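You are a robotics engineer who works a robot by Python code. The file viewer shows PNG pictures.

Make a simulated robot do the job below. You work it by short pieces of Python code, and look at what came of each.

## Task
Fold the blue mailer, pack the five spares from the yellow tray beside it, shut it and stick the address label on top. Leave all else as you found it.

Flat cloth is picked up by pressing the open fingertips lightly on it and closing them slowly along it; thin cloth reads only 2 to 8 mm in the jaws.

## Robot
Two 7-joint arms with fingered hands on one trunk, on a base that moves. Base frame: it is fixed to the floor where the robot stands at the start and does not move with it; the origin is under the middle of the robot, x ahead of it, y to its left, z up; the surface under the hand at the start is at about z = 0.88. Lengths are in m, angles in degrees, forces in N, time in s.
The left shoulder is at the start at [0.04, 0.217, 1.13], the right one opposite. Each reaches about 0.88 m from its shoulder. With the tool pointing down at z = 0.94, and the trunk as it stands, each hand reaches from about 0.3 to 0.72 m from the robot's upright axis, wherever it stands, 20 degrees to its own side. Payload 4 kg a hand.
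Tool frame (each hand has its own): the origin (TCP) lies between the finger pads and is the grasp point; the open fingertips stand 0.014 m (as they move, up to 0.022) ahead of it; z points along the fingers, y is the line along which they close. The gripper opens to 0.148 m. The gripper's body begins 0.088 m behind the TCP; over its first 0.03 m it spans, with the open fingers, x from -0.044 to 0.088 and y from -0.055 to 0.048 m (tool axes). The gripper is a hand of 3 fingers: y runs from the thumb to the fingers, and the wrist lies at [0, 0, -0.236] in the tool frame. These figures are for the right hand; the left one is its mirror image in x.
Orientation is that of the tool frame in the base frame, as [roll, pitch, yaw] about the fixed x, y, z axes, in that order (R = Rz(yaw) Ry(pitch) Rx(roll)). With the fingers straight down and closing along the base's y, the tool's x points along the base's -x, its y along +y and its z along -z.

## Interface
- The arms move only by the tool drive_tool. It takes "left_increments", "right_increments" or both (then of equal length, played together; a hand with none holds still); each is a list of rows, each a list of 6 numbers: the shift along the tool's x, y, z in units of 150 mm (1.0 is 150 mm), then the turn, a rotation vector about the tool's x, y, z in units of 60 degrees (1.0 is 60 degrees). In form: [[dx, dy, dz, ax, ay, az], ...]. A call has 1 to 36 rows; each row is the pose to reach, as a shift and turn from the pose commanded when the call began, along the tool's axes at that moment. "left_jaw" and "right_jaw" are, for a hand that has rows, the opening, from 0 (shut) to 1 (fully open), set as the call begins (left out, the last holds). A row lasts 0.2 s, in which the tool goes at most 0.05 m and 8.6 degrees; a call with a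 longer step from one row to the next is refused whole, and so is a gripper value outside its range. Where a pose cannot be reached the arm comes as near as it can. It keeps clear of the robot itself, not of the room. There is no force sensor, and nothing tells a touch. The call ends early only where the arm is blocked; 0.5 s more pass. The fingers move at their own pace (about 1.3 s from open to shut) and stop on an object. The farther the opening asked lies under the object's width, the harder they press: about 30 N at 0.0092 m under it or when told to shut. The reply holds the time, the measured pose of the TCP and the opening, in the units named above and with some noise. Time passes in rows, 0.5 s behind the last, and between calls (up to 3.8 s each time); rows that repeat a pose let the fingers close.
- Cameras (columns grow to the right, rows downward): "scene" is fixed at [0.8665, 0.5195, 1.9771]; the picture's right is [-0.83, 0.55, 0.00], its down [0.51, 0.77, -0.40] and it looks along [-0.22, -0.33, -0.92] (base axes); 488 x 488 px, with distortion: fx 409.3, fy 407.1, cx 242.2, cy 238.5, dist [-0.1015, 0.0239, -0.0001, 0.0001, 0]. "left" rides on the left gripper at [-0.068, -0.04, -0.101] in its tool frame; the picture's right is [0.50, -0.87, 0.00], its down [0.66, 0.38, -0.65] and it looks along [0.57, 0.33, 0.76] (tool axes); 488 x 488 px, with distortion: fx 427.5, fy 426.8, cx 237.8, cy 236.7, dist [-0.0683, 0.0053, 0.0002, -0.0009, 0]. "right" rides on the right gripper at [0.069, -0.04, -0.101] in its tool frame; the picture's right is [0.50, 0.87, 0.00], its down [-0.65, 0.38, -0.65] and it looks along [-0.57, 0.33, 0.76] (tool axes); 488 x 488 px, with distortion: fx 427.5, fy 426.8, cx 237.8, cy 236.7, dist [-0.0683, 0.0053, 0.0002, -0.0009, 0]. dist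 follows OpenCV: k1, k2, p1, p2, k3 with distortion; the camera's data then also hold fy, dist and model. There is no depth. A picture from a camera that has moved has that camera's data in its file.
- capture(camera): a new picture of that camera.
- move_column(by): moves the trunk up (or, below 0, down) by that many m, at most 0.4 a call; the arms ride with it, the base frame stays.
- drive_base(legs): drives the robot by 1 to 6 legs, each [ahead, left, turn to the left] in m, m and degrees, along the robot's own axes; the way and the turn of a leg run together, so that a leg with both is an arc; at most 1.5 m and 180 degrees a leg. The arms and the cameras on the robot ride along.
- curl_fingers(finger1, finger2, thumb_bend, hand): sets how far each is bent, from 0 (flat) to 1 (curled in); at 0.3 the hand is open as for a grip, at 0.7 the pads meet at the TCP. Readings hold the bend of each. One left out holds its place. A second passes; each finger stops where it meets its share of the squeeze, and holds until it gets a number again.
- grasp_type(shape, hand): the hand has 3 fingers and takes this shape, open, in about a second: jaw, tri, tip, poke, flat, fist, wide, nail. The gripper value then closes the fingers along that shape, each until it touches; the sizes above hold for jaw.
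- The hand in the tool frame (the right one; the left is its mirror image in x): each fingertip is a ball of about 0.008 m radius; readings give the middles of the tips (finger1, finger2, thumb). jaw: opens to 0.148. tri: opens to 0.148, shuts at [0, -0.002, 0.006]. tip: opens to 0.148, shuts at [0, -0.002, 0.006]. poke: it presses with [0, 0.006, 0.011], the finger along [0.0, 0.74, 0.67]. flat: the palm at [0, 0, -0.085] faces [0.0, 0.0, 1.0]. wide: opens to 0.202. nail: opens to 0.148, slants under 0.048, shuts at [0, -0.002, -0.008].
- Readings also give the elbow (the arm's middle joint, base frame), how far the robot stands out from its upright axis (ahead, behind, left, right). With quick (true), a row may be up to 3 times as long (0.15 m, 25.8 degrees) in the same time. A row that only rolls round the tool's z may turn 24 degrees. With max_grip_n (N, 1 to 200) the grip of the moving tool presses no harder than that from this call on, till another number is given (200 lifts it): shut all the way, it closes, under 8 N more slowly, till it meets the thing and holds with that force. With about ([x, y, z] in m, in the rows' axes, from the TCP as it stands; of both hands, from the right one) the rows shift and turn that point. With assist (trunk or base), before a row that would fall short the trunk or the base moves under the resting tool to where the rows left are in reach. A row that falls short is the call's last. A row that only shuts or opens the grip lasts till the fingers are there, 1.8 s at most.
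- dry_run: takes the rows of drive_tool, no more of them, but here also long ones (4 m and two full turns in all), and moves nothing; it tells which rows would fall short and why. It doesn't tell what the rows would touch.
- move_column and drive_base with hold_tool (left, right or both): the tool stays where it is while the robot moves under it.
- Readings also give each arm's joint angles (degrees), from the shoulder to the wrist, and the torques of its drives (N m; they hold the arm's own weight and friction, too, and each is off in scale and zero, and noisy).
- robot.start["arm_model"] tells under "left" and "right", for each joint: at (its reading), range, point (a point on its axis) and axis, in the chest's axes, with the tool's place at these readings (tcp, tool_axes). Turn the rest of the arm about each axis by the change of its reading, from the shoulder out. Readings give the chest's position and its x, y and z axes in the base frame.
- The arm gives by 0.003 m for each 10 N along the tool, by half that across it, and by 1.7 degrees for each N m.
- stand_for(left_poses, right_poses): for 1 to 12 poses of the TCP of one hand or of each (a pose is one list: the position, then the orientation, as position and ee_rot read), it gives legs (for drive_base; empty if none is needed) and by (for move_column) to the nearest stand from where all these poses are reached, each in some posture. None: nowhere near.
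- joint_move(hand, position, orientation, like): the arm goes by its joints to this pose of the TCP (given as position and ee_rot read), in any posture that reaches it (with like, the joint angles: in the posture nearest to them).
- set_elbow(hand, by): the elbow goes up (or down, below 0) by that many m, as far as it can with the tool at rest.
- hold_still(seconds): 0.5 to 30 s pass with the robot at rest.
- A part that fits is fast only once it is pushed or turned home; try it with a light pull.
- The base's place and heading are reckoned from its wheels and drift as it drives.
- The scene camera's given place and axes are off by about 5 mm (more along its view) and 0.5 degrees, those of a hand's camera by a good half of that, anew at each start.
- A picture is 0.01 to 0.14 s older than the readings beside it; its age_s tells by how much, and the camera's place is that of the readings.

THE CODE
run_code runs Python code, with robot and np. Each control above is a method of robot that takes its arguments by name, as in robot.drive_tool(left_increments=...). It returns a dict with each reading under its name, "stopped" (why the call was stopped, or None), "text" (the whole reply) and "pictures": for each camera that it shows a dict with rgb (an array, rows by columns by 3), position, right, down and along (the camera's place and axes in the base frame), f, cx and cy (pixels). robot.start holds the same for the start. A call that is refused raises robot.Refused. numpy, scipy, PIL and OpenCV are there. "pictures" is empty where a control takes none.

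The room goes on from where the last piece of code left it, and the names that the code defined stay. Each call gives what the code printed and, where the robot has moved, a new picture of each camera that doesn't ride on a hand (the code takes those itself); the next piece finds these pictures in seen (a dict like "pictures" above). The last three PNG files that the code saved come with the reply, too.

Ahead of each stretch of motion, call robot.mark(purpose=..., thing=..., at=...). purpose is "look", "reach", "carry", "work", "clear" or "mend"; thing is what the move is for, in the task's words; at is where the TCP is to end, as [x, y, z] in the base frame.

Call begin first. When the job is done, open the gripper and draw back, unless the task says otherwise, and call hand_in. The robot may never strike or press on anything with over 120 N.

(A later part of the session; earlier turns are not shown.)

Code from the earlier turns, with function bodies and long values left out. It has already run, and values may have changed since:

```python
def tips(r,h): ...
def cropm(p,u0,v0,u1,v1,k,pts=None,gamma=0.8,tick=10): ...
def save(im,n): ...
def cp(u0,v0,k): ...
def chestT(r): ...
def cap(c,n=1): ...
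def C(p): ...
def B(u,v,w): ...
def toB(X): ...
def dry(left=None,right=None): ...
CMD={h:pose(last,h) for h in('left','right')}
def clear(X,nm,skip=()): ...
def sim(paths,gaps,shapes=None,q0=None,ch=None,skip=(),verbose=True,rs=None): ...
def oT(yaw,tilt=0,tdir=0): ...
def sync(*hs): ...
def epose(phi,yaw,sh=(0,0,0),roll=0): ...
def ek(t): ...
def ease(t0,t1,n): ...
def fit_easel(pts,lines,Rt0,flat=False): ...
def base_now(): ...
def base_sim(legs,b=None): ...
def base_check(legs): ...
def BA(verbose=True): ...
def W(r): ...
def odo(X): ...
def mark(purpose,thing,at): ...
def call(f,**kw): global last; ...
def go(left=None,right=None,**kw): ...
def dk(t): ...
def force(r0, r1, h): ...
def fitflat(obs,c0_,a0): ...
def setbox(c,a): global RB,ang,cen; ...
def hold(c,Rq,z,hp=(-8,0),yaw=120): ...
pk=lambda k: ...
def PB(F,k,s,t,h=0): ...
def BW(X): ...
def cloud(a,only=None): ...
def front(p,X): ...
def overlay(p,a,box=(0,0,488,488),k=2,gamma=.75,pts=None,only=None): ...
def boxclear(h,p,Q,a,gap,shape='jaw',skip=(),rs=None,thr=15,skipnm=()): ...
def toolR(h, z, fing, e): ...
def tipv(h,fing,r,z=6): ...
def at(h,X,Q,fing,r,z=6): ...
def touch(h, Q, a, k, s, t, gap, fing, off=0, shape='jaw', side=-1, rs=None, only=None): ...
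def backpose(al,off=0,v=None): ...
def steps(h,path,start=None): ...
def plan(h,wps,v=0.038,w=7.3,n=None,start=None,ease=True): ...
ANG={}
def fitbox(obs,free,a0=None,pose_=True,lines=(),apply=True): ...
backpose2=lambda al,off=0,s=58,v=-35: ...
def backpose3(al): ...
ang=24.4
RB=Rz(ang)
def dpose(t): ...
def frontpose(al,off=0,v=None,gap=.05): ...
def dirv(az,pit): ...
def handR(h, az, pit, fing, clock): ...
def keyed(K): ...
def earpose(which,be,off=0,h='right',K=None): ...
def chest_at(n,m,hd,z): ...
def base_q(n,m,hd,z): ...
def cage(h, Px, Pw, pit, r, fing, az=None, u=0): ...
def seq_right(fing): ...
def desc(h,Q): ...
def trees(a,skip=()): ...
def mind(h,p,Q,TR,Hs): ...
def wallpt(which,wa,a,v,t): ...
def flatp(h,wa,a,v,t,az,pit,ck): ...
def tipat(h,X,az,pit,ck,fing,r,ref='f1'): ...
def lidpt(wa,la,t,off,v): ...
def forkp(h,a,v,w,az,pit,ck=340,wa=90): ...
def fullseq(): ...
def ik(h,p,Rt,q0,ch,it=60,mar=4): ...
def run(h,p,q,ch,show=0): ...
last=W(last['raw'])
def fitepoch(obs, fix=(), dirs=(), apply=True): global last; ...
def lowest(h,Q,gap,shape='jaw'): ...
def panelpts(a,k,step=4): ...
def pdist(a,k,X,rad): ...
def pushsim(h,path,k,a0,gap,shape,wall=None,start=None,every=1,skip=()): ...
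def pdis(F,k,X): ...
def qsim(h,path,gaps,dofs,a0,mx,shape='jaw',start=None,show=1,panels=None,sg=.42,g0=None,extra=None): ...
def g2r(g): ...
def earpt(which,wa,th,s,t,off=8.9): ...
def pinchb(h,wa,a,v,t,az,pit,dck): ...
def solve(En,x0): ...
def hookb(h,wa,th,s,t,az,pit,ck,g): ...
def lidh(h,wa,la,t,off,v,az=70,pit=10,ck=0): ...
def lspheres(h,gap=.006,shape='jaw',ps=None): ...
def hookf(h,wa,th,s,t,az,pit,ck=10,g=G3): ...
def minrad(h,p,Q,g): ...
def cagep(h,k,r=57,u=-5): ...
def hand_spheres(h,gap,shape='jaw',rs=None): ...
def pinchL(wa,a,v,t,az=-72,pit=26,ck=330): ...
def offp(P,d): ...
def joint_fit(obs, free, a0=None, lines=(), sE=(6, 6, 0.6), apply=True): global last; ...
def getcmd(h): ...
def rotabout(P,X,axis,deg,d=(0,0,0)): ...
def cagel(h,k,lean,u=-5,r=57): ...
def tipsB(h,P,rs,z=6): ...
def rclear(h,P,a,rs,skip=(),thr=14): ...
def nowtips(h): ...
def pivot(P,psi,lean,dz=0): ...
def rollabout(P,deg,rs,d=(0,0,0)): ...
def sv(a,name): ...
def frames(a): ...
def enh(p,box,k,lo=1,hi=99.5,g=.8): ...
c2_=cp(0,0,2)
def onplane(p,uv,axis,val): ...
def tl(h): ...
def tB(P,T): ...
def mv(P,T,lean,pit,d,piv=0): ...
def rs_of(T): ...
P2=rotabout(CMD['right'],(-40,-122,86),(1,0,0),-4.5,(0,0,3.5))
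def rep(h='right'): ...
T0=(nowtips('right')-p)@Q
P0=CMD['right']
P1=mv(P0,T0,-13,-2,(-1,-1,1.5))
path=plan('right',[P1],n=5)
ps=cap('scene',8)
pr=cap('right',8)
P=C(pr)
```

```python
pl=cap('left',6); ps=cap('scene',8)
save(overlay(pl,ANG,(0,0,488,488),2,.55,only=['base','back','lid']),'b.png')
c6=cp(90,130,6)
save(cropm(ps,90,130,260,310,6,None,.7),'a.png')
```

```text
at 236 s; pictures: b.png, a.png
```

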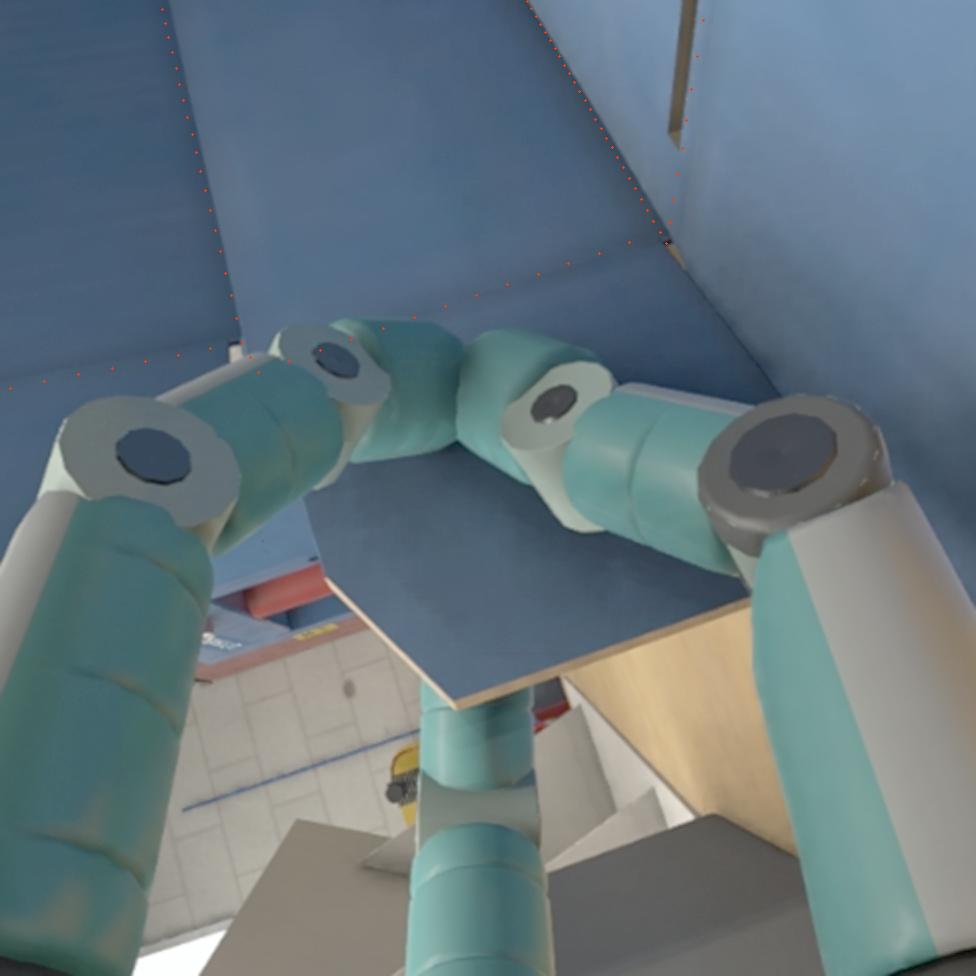

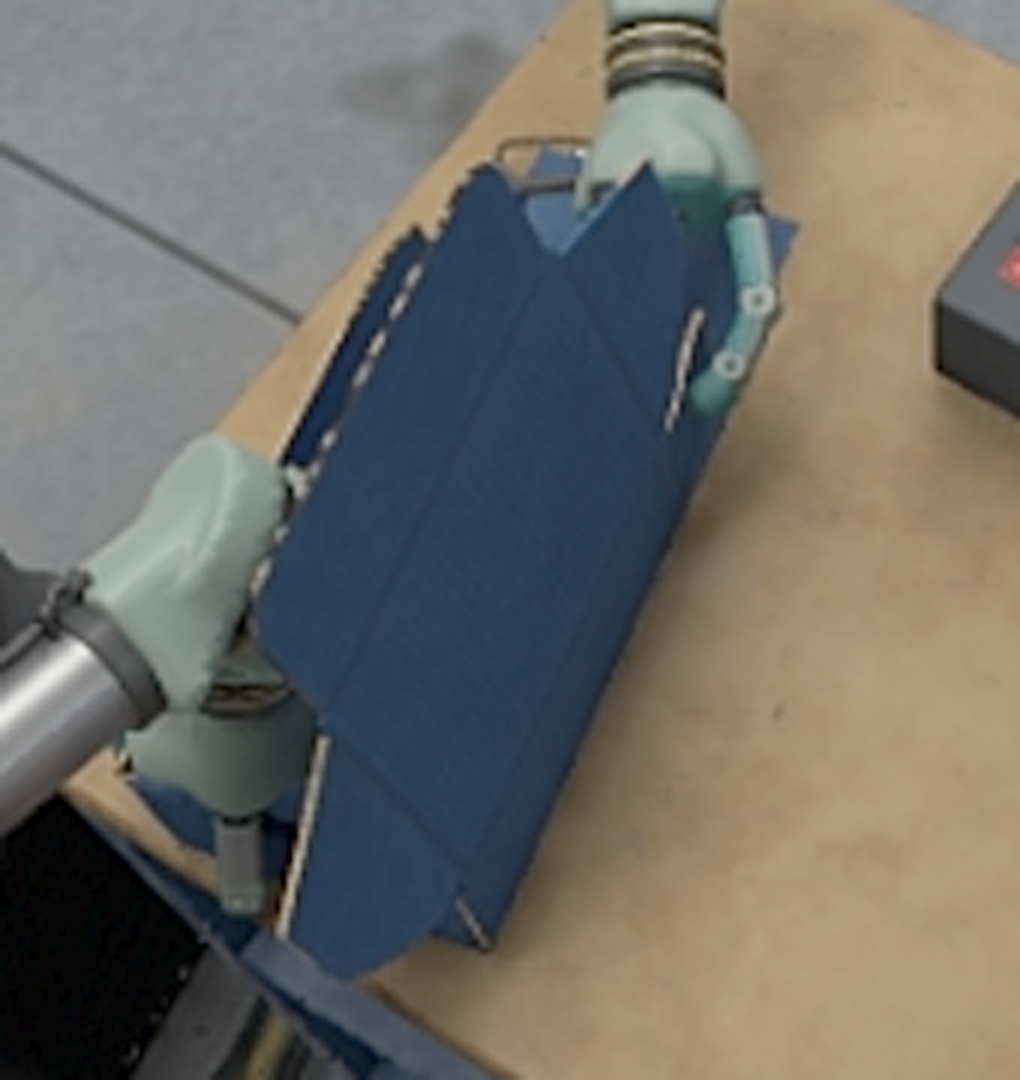

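```python
setbox(B(3.6,0,0),ang+2.2)
ANG.update(front=83.6,inR=174,skR=-42,ebL=16)
getcmd('right'); p,Q=CMD['right']; Tn=(nowtips('right')-p)@Q
T4=np.array([[-3.7,-4,-4],[-25.8,19.9,10],[0,-41,6]])/1000
print(tB(CMD['right'],Tn).round(1).tolist(), desc('right',Q), (Q.T@RB).T[:,2].round(3))
def leantilt(Q):
    z=RB.T@Q[:,2]; return np.degrees(np.arctan2(z[0],-z[2])).round(1), np.degrees(np.arctan2(-z[1],-z[2])).round(1)
print('lean,tilt now',leantilt(Q),'view4',leantilt(P2[1]))
PR=mv(CMD['right'],T4,16,1,(0,0,0)); X=tB(PR,T4); PR=offp(PR,RB@(np.array([-54,-108.5,22.5])-X[0])/1000)
print(tB(PR,T4).round(1).tolist(),leantilt(PR[1]),rclear('right',PR,ANG,rs_of(T4),thr=25), toB(PR[0]+PR[1]@[.069,-.04,-.101]).round(1))
def hh(PL_,gl,PR_,rsr,hl='left',hr='right',shape='jaw'):
    A,na=hand_spheres(hl,gl,shape); Bq,nb=hand_spheres(hr,.05,'jaw',list(rsr)); XA=PL_[0]+A[:,:3]@PL_[1].T; XB=PR_[0]+Bq[:,:3]@PR_[1].T
    d=np.linalg.norm(XA[:,None]-XB[None],axis=-1)-A[:,3,None]-Bq[None,:,3]; j=np.unravel_index(d.argmin(),d.shape); return round(d[j]*1000),na[j[0]],nb[j[1]]
def pressL(u,v,w,az,pit,ck=180): return at('left',np.array([u,v,w],float),handR('left',az,pit,'f2',ck),'f2',8)
for u,az,pit,ck in [(25,-83,40,180),(30,-80,40,180),(20,-85,40,180),(25,-83,32,180),(25,-83,40,165),(25,-83,40,195)]:
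    PLp=pressL(u,-124,97,az,pit,ck); q,e,P_=ik('left',*PLp,[42,40,-46,80,-49,58,20],chestT(last))
    print(u,az,pit,ck,hh(PLp,.002,PR,rs_of(T4)),boxclear('left',*PLp,ANG,.002,thr=20),q.round(),'%.4f'%e)
```

```text
box T [ 0.7469 -0.3318  0.8821] yaw T 102.32
right cmd-meas [ 0.6 -1.2 -0.6] 0.0
[[-59.2, -101.9, 16.9], [-39.3, -135.9, 8.9], [-98.1, -104.7, 20.9]] (-141, 74, {'th': 40, 'f1': 160, 'f2': 280}) [-0.211 -0.173 -0.962]
lean,tilt now (np.float64(-12.4), np.float64(10.2)) view4 (np.float64(0.7), np.float64(12.5))
[[-54.0, -108.5, 22.5], [-30.3, -133.7, 14.6], [-90.1, -105.5, 9.4]] (np.float64(3.6), np.float64(11.0)) base:5f1tip front:-2th efR:1f1tip outR:0f2 topR:1f2 inR:-7f1tip [-92.5 -17.4 101.4]
25 -83 40 180 (-8, 'body', 'wrist') lid:-9wrist tuck:-21wrist dustL:19wrist ebR:11f2 dustR:4f1 outR:4f2tip topR:-3f2 inR:-3f2 [ 123.   28. -143.  109.   45.   13.  168.] 0.0368
30 -80 40 180 (-7, 'body', 'wrist') lid:-5wrist tuck:-17wrist ebR:9f2 dustR:2f1 outR:3f2tip topR:-3f2 inR:-3f2 [ 123.   27. -143.  109.   49.   10.  168.] 0.0323
20 -85 40 180 (-10, 'body', 'wrist') lid:-10wrist tuck:-22wrist dustL:18wrist ebR:12f2 dustR:7f1 outR:3f2tip topR:-3f2 inR:-3f2 [ 123.   28. -143.  109.   42.   14.  168.] 0.0392
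25 -83 32 180 (0, 'body', 'wrist') lid:-12wrist tuck:-13wrist dustL:1wrist ebR:10f2 dustR:9f1 outR:3f2 topR:-4f2 inR:-4f2 [ 120.   30. -143.  105.   38.   23.  168.] 0.0153
25 -83 40 165 (-4, 'body', 'wrist') lid:-11wrist tuck:-23wrist dustL:17wrist ebR:11f2 dustR:6f1 outR:4f2tip topR:-3f2 inR:-3f2 [  73.   36.  -62.  100. -105.   74.  -86.] 0.0000
25 -83 40 195 (-8, 'cam', 'wrist') lid:-7wrist tuck:-19wrist ebR:10f2 dustR:8f1 outR:4f2tip topR:-3f2 inR:-3f2 [ 122.   27. -143.  105.   26.   19.  168.] 0.0255
at 236 s; pictures: scene
```

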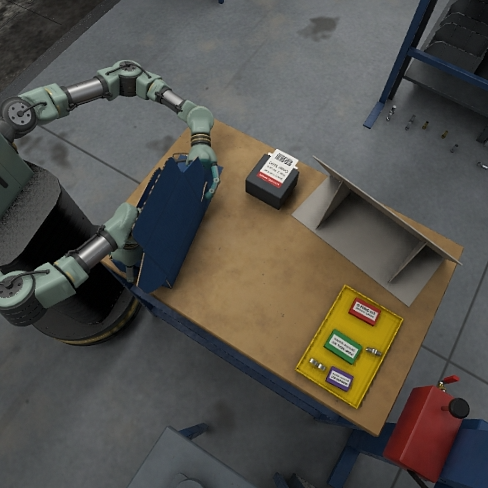

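```python
getcmd('left'); L0=CMD['left']; print(toB(L0[0]).round(1),desc('left',L0[1]))
def lowB(h,P,gap,v0,shape='jaw',rs=None,half=2):
    # lowest point of the hand over the line v=v0
    Hs,nm=hand_spheres(h,gap,shape,rs); X=tB(P,Hs[:,:3]); r=Hs[:,3]*1000; dv=np.maximum(0,np.abs(X[:,1]-v0)-half); ok=dv<r
    z=np.where(ok,X[:,2]-np.sqrt(np.maximum(r*r-dv*dv,0)),999); i=z.argmin(); return z[i].round(1),X[i].round(0).tolist(),nm[i]
PR=mv(CMD['right'],T4,17,-2,(0,0,0)); X=tB(PR,T4); PR=offp(PR,RB@(np.array([-54,-108.5,22.5])-X[0])/1000)
print(tB(PR,T4).round(1).tolist(),leantilt(PR[1]),rclear('right',PR,ANG,rs_of(T4),thr=25), toB(PR[0]+PR[1]@[.069,-.04,-.101]).round(1))
A2=dict(ANG,back=85)
for u,az,pit,ck in [(28,-80,25,180),(28,-80,25,165),(32,-76,25,170),(28,-80,30,165),(28,-80,18,170),(32,-76,18,170),(35,-78,22,160)]:
    PLp=pressL(u,-126,101,az,pit,ck)
    w1=(L0[0]-L0[1][:,2]*.05+[0,0,.012],L0[1]); w2=(B(-5,170,150),handR('left',-70,pit,'f2',225)); w3=(B(u-22,10,150),handR('left',az,pit,'f2',ck)); w4=offp(PLp,[0,0,.02])
    path=plan('left',[w1,w2,w3,w4,PLp])
    print(u,az,pit,ck,hh(PLp,.002,PR,rs_of(T4)),boxclear('left',*PLp,A2,.002,thr=20),lowB('left',PLp,.002,-118))
    run('left',path,last['left_joint angles'],chestT(last))
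```

```text
left cmd-meas [ 0.9 -0.9 -1.3] 0.0
[ 63.  154.9  47.7] (-67, 14, {'th': 162, 'f1': 42, 'f2': 282})
[[-54.0, -108.5, 22.5], [-30.2, -133.2, 13.7], [-89.9, -104.8, 9.0]] (np.float64(4.6), np.float64(8.0)) base:5f1tip front:-1th efR:1f1tip outR:2f2tip topR:3f2 inR:-7f1tip [-93.9 -21.7 105.3]
28 -80 25 180 (6, 'th', 'body') lid:10f1 tuck:14wrist dustL:17wrist ebR:10f2 dustR:17f1 outR:5f2 topR:-2f2 inR:-1f2 (np.float64(87.4), [25.0, -111.0, 96.0], 'f2')
  err 0.0373 min [  41.   32. -143.   84.  -56.   26.   96.] max [133.  81. -45. 110.  44.  65. 168.]
28 -80 25 165 (13, 'body', 'wrist') lid:5cam tuck:5cam dustL:15wrist ebR:11f2 dustR:16f1 outR:5f2 topR:-2f2 inR:-2f2 (np.float64(87.4), [23.0, -112.0, 96.0], 'f2')
  err 0.0591 min [  41.   32. -143.   84.  -56.   21.   96.] max [135.  81. -45. 116.  53.  64. 168.]
32 -76 25 170 (10, 'body', 'wrist') lid:6f1 tuck:13cam ebR:9f2 dustR:15f1 outR:4f2 topR:-2f2 inR:-2f2 (np.float64(87.1), [26.0, -112.0, 96.0], 'f2')
  err 0.0491 min [  41.   32. -143.   84.  -56.   19.   96.] max [134.  81. -45. 117.  57.  64. 168.]
28 -80 30 165 (7, 'body', 'wrist') lid:3cam tuck:2cam dustL:16wrist ebR:11f2 dustR:14f1 outR:5f2 topR:-1f2 inR:-1f2 (np.float64(88.9), [22.0, -111.0, 97.0], 'f2')
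  err 0.0747 min [  41.   30. -143.   84.  -62.   11.   96.] max [136.  81. -45. 120.  58.  65. 168.]
28 -80 18 170 (10, 'th', 'body') lid:8f1 tuck:17cam dustL:19wrist ebR:9f2 dustR:18f1 outR:4f2 topR:-3f2 inR:-3f2 (np.float64(85.2), [24.0, -112.0, 94.0], 'f2')
  err 0.0293 min [  41.   35. -143.   84.  -48.   30.   96.] max [129.  82. -45. 109.  49.  64. 168.]
32 -76 18 170 (11, 'th', 'body') lid:7f1 tuck:19cam ebR:8f2 dustR:17f1 outR:3f2 topR:-3f2 inR:-3f2 (np.float64(85.0), [27.0, -113.0, 94.0], 'f2')
  err 0.0264 min [  41.   37. -143.   84.  -48.   23.   96.] max [128.  82. -45. 112.  59.  64. 168.]
35 -78 22 160 (20, 'body', 'wrist') lid:-4cam tuck:-2cam dustL:17wrist ebR:8f2 dustR:12f1 outR:4f2 topR:-2f2 inR:-2f2 (np.float64(86.5), [28.0, -113.0, 95.0], 'f2')
  err 0.0530 min [  41.   32. -143.   84.  -53.   22.   96.] max [132.  82. -45. 116.  58.  64. 168.]
at 236 s; pictures: scene
```

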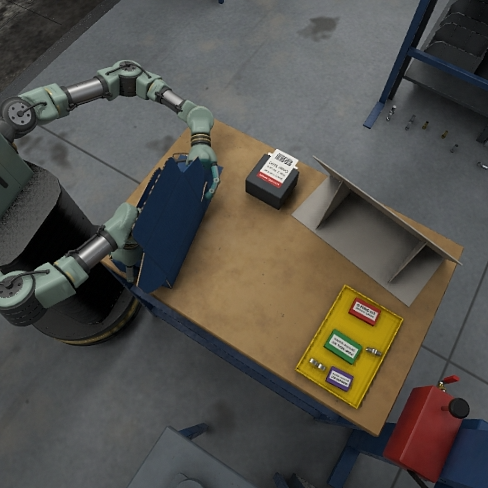

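```python
PR=mv(CMD['right'],T4,17,0,(0,0,0)); X=tB(PR,T4); PR=offp(PR,RB@(np.array([-54,-108.5,22.5])-X[0])/1000)
print(tB(PR,T4).round(1).tolist(),leantilt(PR[1]),rclear('right',PR,ANG,rs_of(T4),thr=25), toB(PR[0]+PR[1]@[.069,-.04,-.101]).round(1))
def pressL(u,v,w,az,pit,ck=0):
    P_=(B(u,v,100),handR('left',az,pit,'f2',ck)); z=lowB('left',P_,.002,-117.5)[0]; return offp(P_,[0,0,(w-z)/1000])
for u,v,az,pit,ck in [(30,-126,-82,22,0),(32,-126,-78,22,0),(34,-126,-78,20,0),(32,-126,-82,20,0),(30,-122,-82,24,0),(36,-126,-75,22,0)]:
    PLp=pressL(u,v,88,az,pit,ck)
    w1=(L0[0]-L0[1][:,2]*.05+[0,0,.012],L0[1]); w2=(B(-5,165,135),handR('left',-72,pit,'f2',325)); w3=(B(u-22,10,140),handR('left',az,pit,'f2',ck)); w4=offp(PLp,[0,0,.018])
    path=plan('left',[w1,w2,w3,w4,PLp])
    print(u,az,pit,ck,toB(PLp[0]).round(1),hh(PLp,.002,PR,rs_of(T4)),boxclear('left',*PLp,A2,.002,thr=20),lowB('left',PLp,.002,-117.5),len(path))
    run('left',path,last['left_joint angles'],chestT(last))
Hs,nm=hand_spheres('left',.002); X=tB(PLp,Hs[:,:3]); print([x.round(0).tolist() for x,n in zip(X,nm) if n[:2] in('th','f1')])
```

```text
[[-54.0, -108.5, 22.5], [-30.2, -133.5, 14.6], [-89.9, -105.3, 8.8]] (np.float64(4.6), np.float64(10.0)) base:5f1tip front:-2th efR:1f1tip outR:2f2 topR:1f2 inR:-7f1tip [-93.9 -18.8 102.2]
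30 -82 22 0 [  30.  -126.   104.6] (2, 'f1', 'body') lid:7wrist tuck:14wrist dustL:10wrist ebR:7th outR:4f1 topR:-2f1 inR:-1f1 (np.float64(88.0), [7.0, -114.0, 97.0], 'f1') 20
  err 0.0000 min [ 41.  39. -55.  84. -92.  56.  58.] max [ 63.  77. -40. 105. -47.  68.  99.]
32 -78 22 0 [  32.  -126.   104.7] (0, 'f1', 'body') lid:17th ebR:7th outR:4f1 topR:-2f1 inR:-2f1 (np.float64(88.0), [8.0, -116.0, 98.0], 'f1') 20
  err 0.0000 min [ 41.  40. -55.  84. -98.  52.  65.] max [ 63.  77. -40. 108. -47.  68.  99.]
34 -78 20 0 [  34.  -126.   105.2] (2, 'f1', 'body') lid:15th ebR:8th outR:4f1 topR:-2f1 inR:-2f1 (np.float64(88.0), [10.0, -116.0, 97.0], 'f1') 20
  err 0.0000 min [ 41.  40. -55.  84. -96.  50.  63.] max [ 62.  77. -39. 107. -47.  68.  99.]
32 -82 20 0 [  32.  -126.   105.2] (5, 'f1', 'body') lid:6wrist tuck:17wrist dustL:9wrist ebR:8th outR:4f1 topR:-2f1 inR:-1f1 (np.float64(88.0), [9.0, -115.0, 97.0], 'f1') 20
  err 0.0000 min [ 41.  39. -54.  84. -90.  54.  56.] max [ 62.  77. -39. 104. -47.  68.  99.]
30 -82 24 0 [  30.  -122.   104.1] (2, 'f1', 'body') lid:5wrist tuck:10wrist dustL:8wrist ebR:7th outR:3f1 topR:-2th inR:-2th (np.float64(88.0), [12.0, -116.0, 97.0], 'f1') 20
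  err 0.0000 min [ 41.  39. -56.  84. -94.  57.  58.] max [ 65.  77. -41. 105. -47.  69.  99.]
36 -75 22 0 [  36.  -126.   104.7] (0, 'f1', 'body') lid:16th ebR:7th outR:4f1 topR:-2f1 inR:-2f1 (np.float64(88.0), [12.0, -117.0, 98.0], 'f1') 20
  err 0.0000 min [  41.   40.  -56.   84. -103.   50.   69.] max [ 63.  77. -40. 110. -47.  68.  99.]
[[-13.0, -49.0, 123.0], [-13.0, -57.0, 118.0], [-12.0, -66.0, 114.0], [-11.0, -75.0, 109.0], [-10.0, -84.0, 105.0], [-9.0, -93.0, 100.0], [-4.0, -99.0, 100.0], [1.0, -105.0, 99.0], [7.0, -111.0, 98.0], [12.0, -117.0, 98.0], [18.0, -122.0, 98.0], [24.0, -127.0, 98.0], [29.0, -132.0, 98.0], [40.0, -34.0, 123.0], [44.0, -42.0, 118.0], [48.0, -51.0, 114.0], [51.0, -59.0, 109.0], [55.0, -67.0, 105.0], [59.0, -75.0, 100.0], [57.0, -83.0, 100.0], [56.0, -91.0, 99.0], [54.0, -98.0, 98.0], [53.0, -106.0, 98.0], [50.0, -113.0, 98.0], [47.0, -121.0, 98.0], [45.0, -128.0, 98.0]]
at 236 s; pictures: none, as the robot has not moved
```

```python
PR=mv(CMD['right'],T4,17.5,0,(0,0,0)); X=tB(PR,T4); PR=offp(PR,RB@(np.array([-55,-108,23])-X[0])/1000)
path=plan('right',[PR],n=6)
mark('mend','right inner wall of the blue mailer',PR[0])
r0=last
go(right=path,max_grip_n=55); rep()
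call('curl_fingers',finger1=.85,finger2=.66,hand='right'); rep()
print(toB(nowtips('right')).round(1).tolist())
cap('right',2); pr=cap('right',8); P=C(pr)
save(cropm(pr,0,0,488,488,2,None,.55),'a.png'); save(enh(pr,(20,388,120,488),9,1,97),'c.png'); save(enh(pr,(130,140,260,220),8,1,85),'b.png')
```

```text
right B [ -50.  -104.3   19.1] err [0.4 0.9 0.3] ang 0.4 gap 0.0219 q [ 102.    2. -104.   93.  128. -104.  120.] elbT [ 1.1  -0.39  1.19]
[[-54.2, -101.2, 17.4], [-51.8, -137.0, 20.6], [-89.3, -103.5, 9.9]] [0.74, 0.6, 0.52] F [-0.7  1.1 -1.6] other [ 62.  155.3  48.8] []
[[-53.5, -109.6, 23.5], [-40.8, -132.6, 13.1], [-89.1, -105.0, 9.9]] [0.78, 0.59, 0.52] F [-2.5 -5.7  1.6] other [ 62.1 156.1  48.9] []
[[-54.4, -109.0, 23.9], [-41.4, -132.0, 12.9], [-89.5, -104.8, 8.9]]
at 239 s; pictures: scene, a.png, c.png, b.png
```

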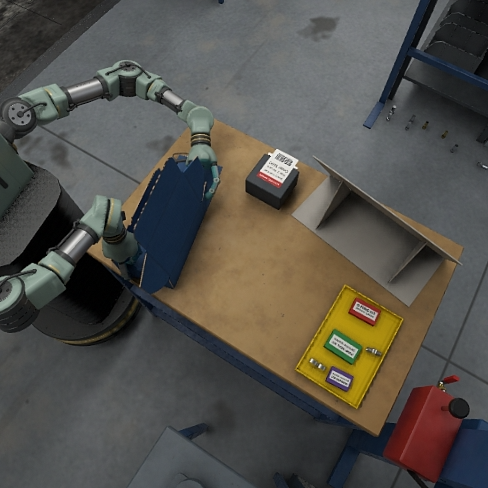

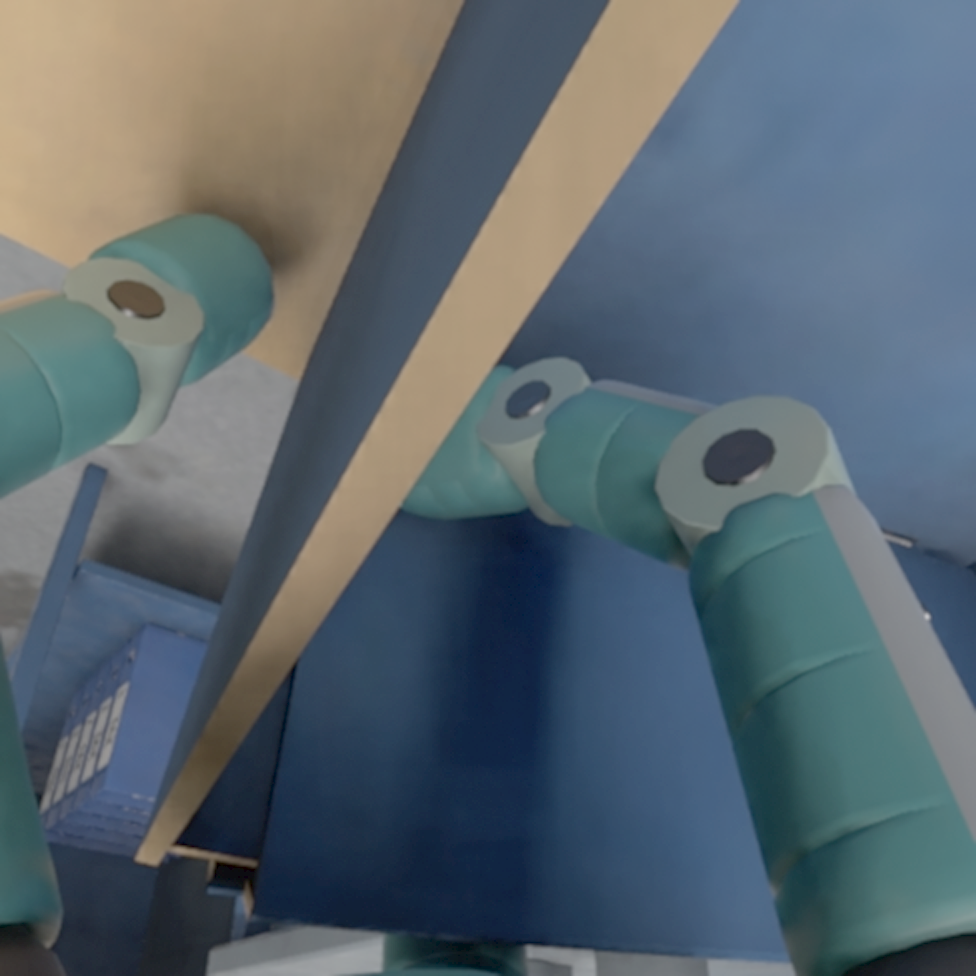

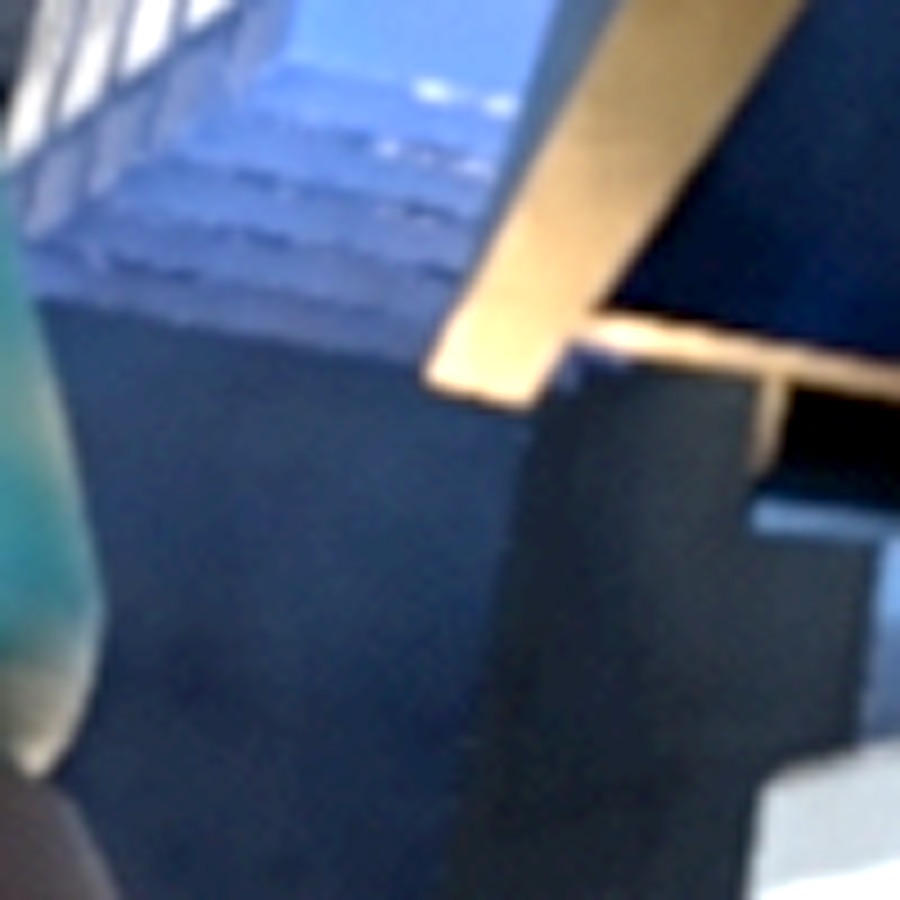

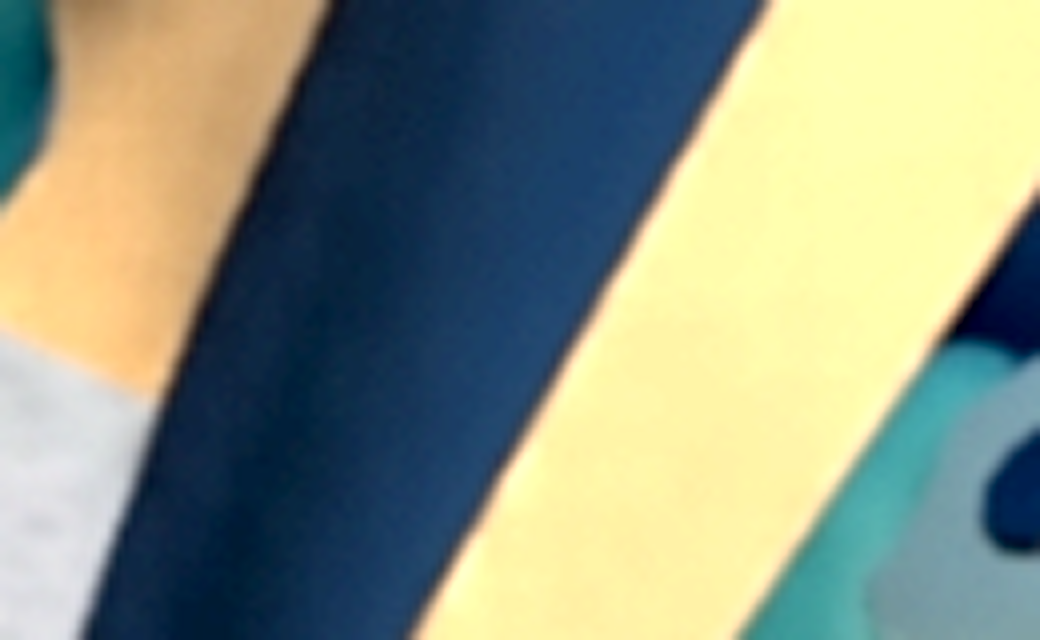

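```python
save(enh(pr,(432,250,488,300),18,1,85),'b.png'); save(enh(pr,(85,410,165,480),12,1,97),'c.png')
print(toB(P['position']).round(1))
print('slot',onplane(P,c2_(912,543),2,0).round(1),onplane(P,c2_(886,535),2,0).round(1),'corner',onplane(P,c2_(972,566),2,0).round(1))
for v in (-117,-120): print('in top',onplane(P,c2_(250,917),1,v).round(1),onplane(P,c2_(780,960),1,v).round(1))
print('front top',onplane(P,c2_(158,865),2,82).round(1),onplane(P,c2_(738,0),2,82).round(1))
ps=cap('scene',8); save(overlay(ps,ANG,(90,130,260,310),6,.7,only=['lid','tuck','dustL','dustR','front','back']),'a.png')
```

```text
[-94.  -16.9 105.7]
slot [  65.6 -114.8    0. ] [  57.6 -115.3    0. ] corner [  86.9 -115.1    0. ]
in top [ -70.6 -117.    88.1] [   4.5 -117.    87.5]
in top [ -69.9 -120.    87.6] [   7.4 -120.    87. ]
front top [ -79.9 -126.9   82. ] [-83.6 -22.4  82. ]
at 239 s; pictures: b.png, c.png, a.png
```

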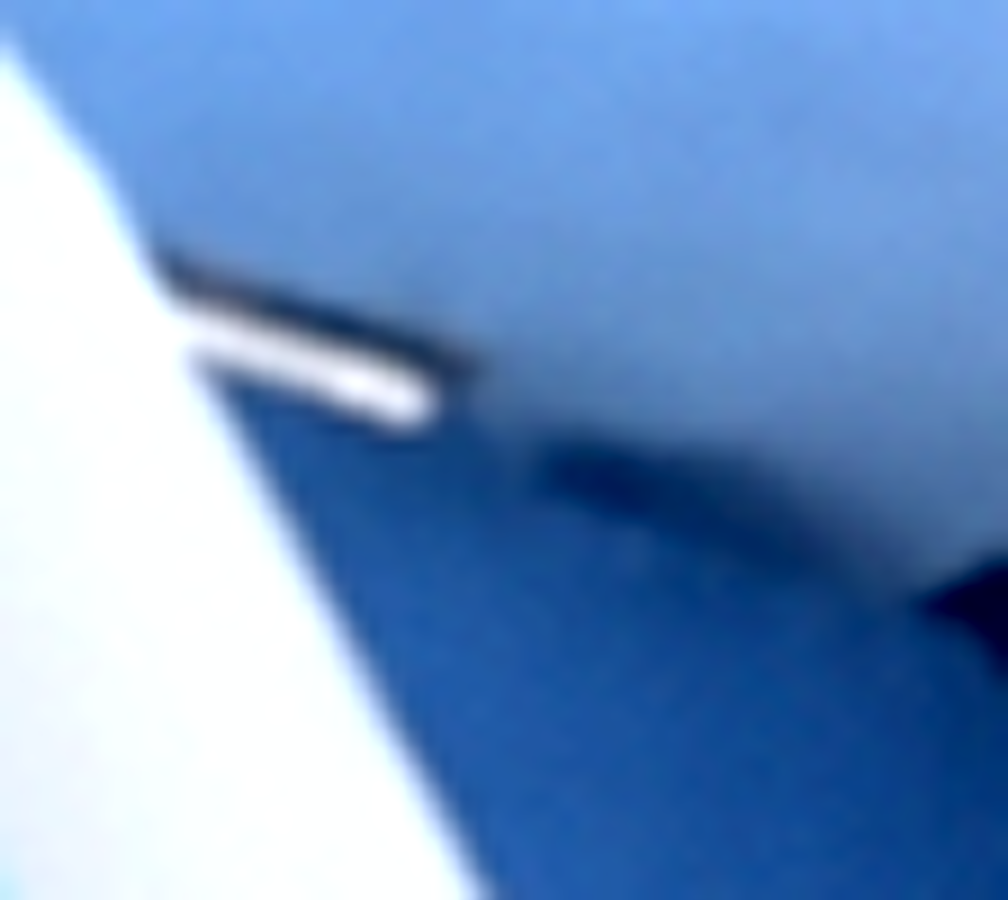

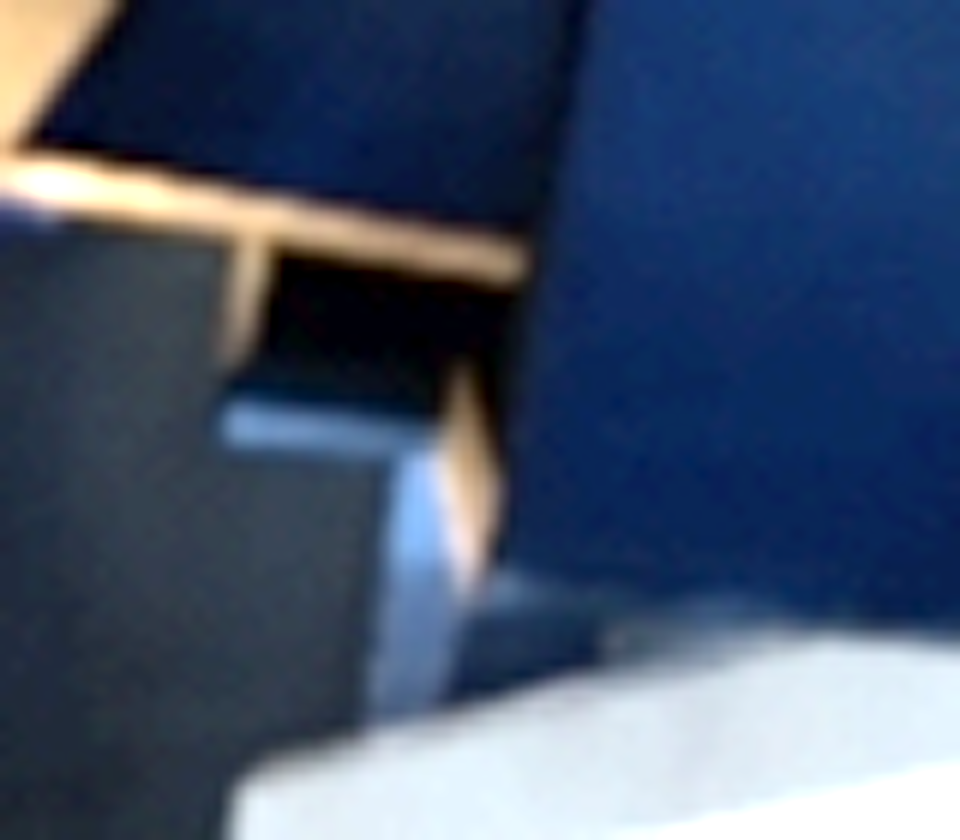

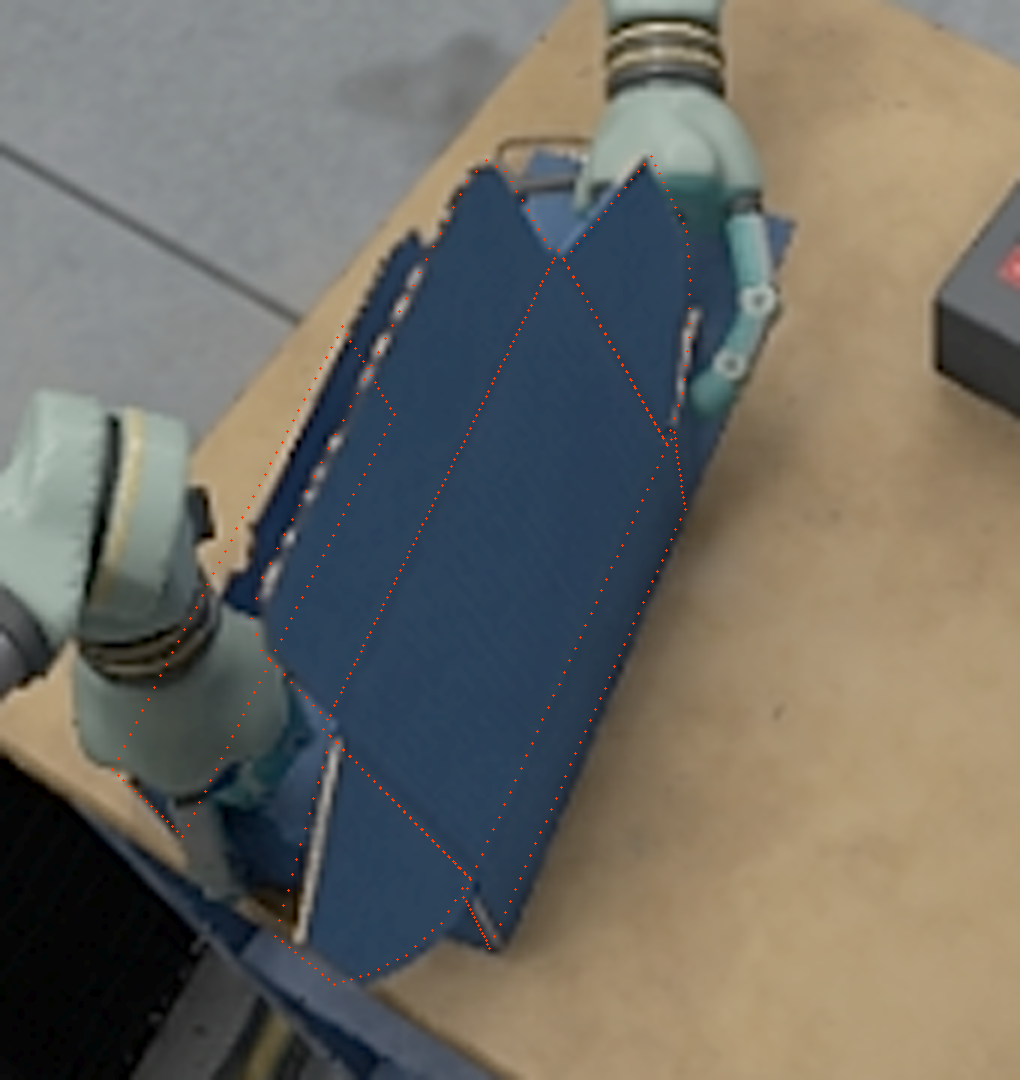

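```python
setbox(B(3,0,0),ang+1.4)
getcmd('right'); p,Q=CMD['right']; Tn=(nowtips('right')-p)@Q; PR=CMD['right']; print(tB(PR,Tn).round(1).tolist())
L0=CMD['left']
PLp=pressL(32,-123,88,-82,22,0)
w1=(L0[0]-L0[1][:,2]*.052+RB@np.array([-.008,0,.012]),L0[1]); w2=(B(-15,175,128),handR('left',-72,20,'f2',320)); w3=(B(5,15,140),handR('left',-82,22,'f2',0)); w4=offp(PLp,[0,0,.014])
path=plan('left',[w1,w2,w3,w4])
print(len(path),hh(PLp,.002,PR,rs_of(Tn)))
gaps=[.02]*5+[.002]*40
for i,x in enumerate(path): print(i,toB(x[0]).round(),hh(x,gaps[i],PR,rs_of(Tn)),boxclear('left',*x,dict(A2,ebL=16),gaps[i],thr=18))
sim({'left':path},{'left':gaps,'right':.05},rs={'right':rs_of(Tn)}); dry(left=path+plan('left',[offp(PLp,[0,0,-.015])],start=w4))
```

```text
box T [ 0.7462 -0.3289  0.8821] yaw T 103.72
right cmd-meas [-0.6  0.5 -0.3] 0.0
[[-60.1, -107.6, 23.9], [-47.6, -130.9, 12.9], [-95.1, -102.5, 8.9]]
20 (10, 'f1', 'body')
0 [ 55. 171.  55.] (197, 'f1', 'cam') ebL:-4f2tip outL:12th topL:12th inL:12th
1 [ 39. 198.  69.] (209, 'f1', 'cam') ebL:2f2tip
2 [ 32. 203.  81.] (208, 'f1', 'cam') ebL:17f2tip
3 [ 23. 203.  93.] (202, 'f1', 'cam') 
4 [ 14. 200. 104.] (195, 'f1', 'cam') 
5 [  4. 194. 114.] (191, 'f1', 'cam') 
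6 [ -5. 186. 121.] (181, 'f1', 'cam') 
7 [-13. 178. 127.] (170, 'f1', 'cam') 
8 [-19. 167. 130.] (159, 'f1', 'cam') 
9 [-20. 151. 133.] (144, 'f1', 'cam') 
10 [-18. 129. 135.] (127, 'f1', 'cam') 
11 [-13. 104. 137.] (108, 'f1', 'cam') 
12 [ -7.  76. 139.] (91, 'f1', 'cam') 
13 [ -1.  48. 140.] (76, 'f1', 'cam') 
14 [  4.  19. 140.] (59, 'f1tip', 'body') 
15 [  9. -10. 139.] (39, 'f1', 'body') 
16 [ 15. -41. 135.] (21, 'f1', 'body') 
17 [ 22. -75. 128.] (7, 'f1', 'body') lid:17wrist dustL:12wrist
18 [  29. -109.  121.] (5, 'f1', 'body') lid:5wrist tuck:7wrist dustL:5wrist topR:17f1 inR:17f1
19 [  32. -123.  118.] (9, 'f1', 'body') lid:3wrist tuck:5wrist dustL:5wrist outR:17f1 topR:12f1 inR:12f1
left 20 rows err 0.0000 q [ 62.  39. -54. 102. -94.  56.  75.] elb [ 0.49 -0.56  1.  ] wr [ 0.66 -0.35  1.09]
   l-disp 78 f2@0 | l-table 13 th@0 | a- 10 f1/body@18
DRY: ok
at 239 s; pictures: scene
```

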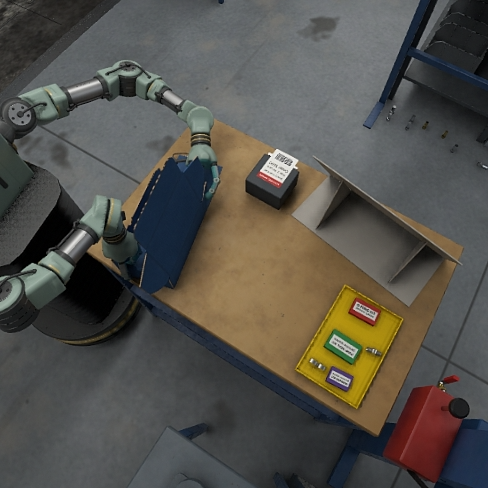

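```python
PLp=pressL(33,-122,88,-81,22,0)
w1=(L0[0]-L0[1][:,2]*.052+RB@np.array([-.008,0,.012]),L0[1]); w2=(B(-8,175,128),handR('left',-72,20,'f2',320)); w3=(B(14,15,140),handR('left',-81,22,'f2',0)); w4=offp(PLp,[0,0,.016])
path=[L0]+plan('left',[w1,w2,w3,w4])
print(min(hh(x,.012,PR,rs_of(Tn)) for x in path))
mark('reach','top of the right wall of the blue mailer',w4[0])
go(left=path,left_jaw=.06,max_grip_n=10)
cap('left',1); pl=cap('left',6); pr=cap('right',6)
save(overlay(pl,ANG,(0,0,488,488),2,.55,only=['inR','topR','back','front']),'a.png'); save(cropm(pr,0,0,488,488,2,None,.55),'b.png')
print(toB(tips(last,'right')).round(1).tolist(),last['right_bend'])
```

```text
(3, 'f1', 'body')
left B [  30.  -120.5  120.5] err [-3.   1.5  0.1] ang 0.6 gap 0.0122 q [ 63.  40. -55. 104. -94.  55.  77.] elbT [ 0.49 -0.56  1.01]
[[-58.5, -106.8, 23.9], [-47.0, -127.3, 14.3], [-94.2, -101.5, 10.5]] [0.77, 0.6, 0.52]
at 244 s; pictures: scene, a.png, b.png
```

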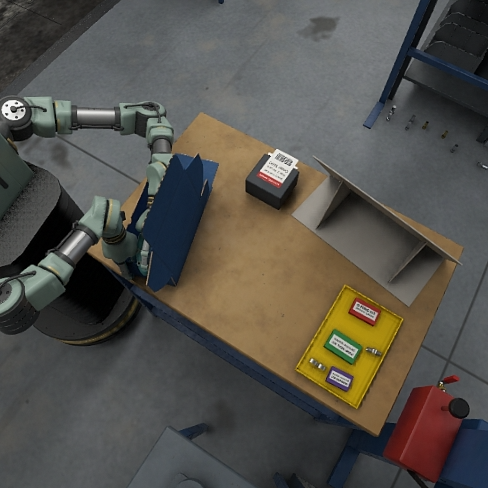

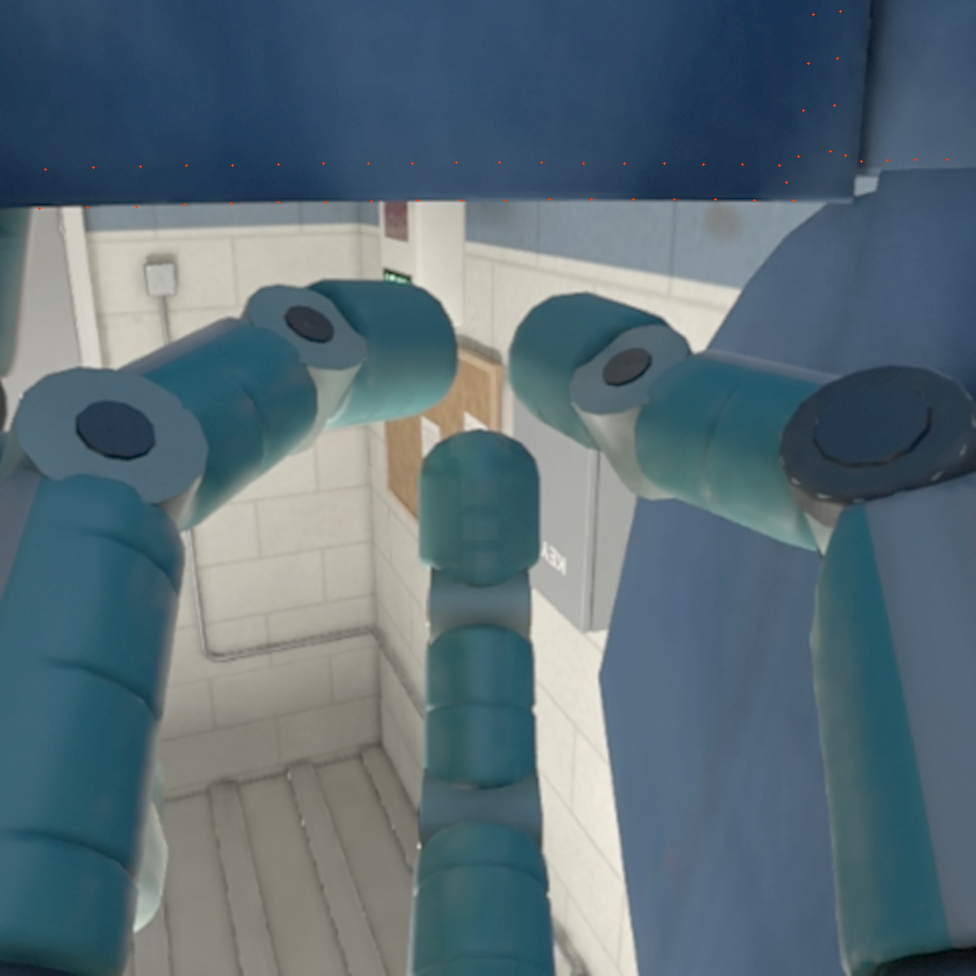

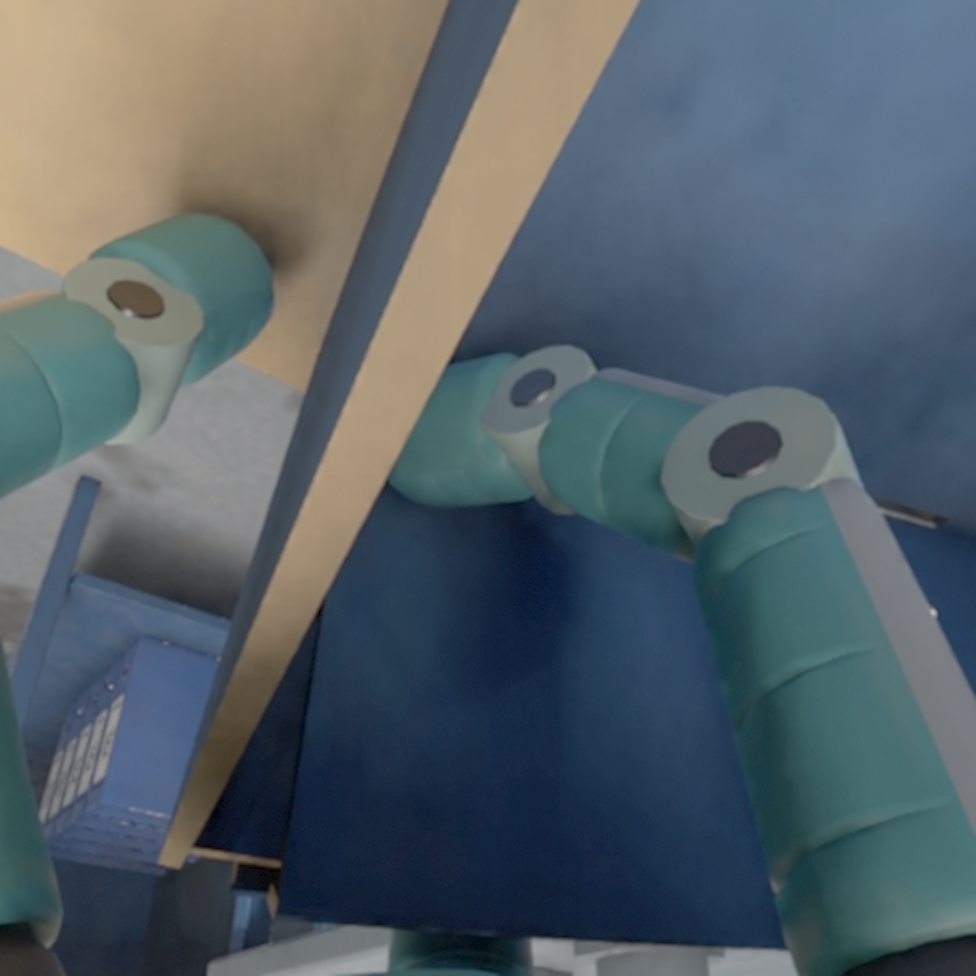

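```python
ps=cap('scene',8); save(overlay(ps,ANG,(90,130,260,310),6,.7,only=['lid','tuck','dustL','dustR','front','back']),'a.png')
P=C(pr); PL=C(pl)
print('slot',onplane(P,c2_(940,523),2,0).round(1),onplane(P,c2_(878,503),2,0).round(1))
print('front top',onplane(P,c2_(181,868),2,82).round(1),onplane(P,c2_(638,0),2,82).round(1))
print('in top L',toB(PL['position']).round(1),[onplane(PL,c2_(*uv),1,-112).round(1) for uv in [(852,203),(400,201),(30,207)]])
print('in top R',onplane(P,c2_(278,915),1,-117).round(1),onplane(P,c2_(780,947),1,-110).round(1))
save(enh(pr,(428,235,488,285),16,1,85),'b.png')
```

```text
slot [  60.5 -106.5    0. ] [  41.8 -106.9    0. ]
front top [ -84.5 -118.3   82. ] [-89.6 -20.7  82. ]
in top L [10.5  1.6 86.3] [array([  81.8, -112. ,   89.2]), array([  18.6, -112. ,   88.9]), array([ -26.5, -112. ,   88.6])]
in top R [ -73.3 -117.    86.1] [  -7.4 -110.    86.8]
at 244 s; pictures: a.png, b.png
```

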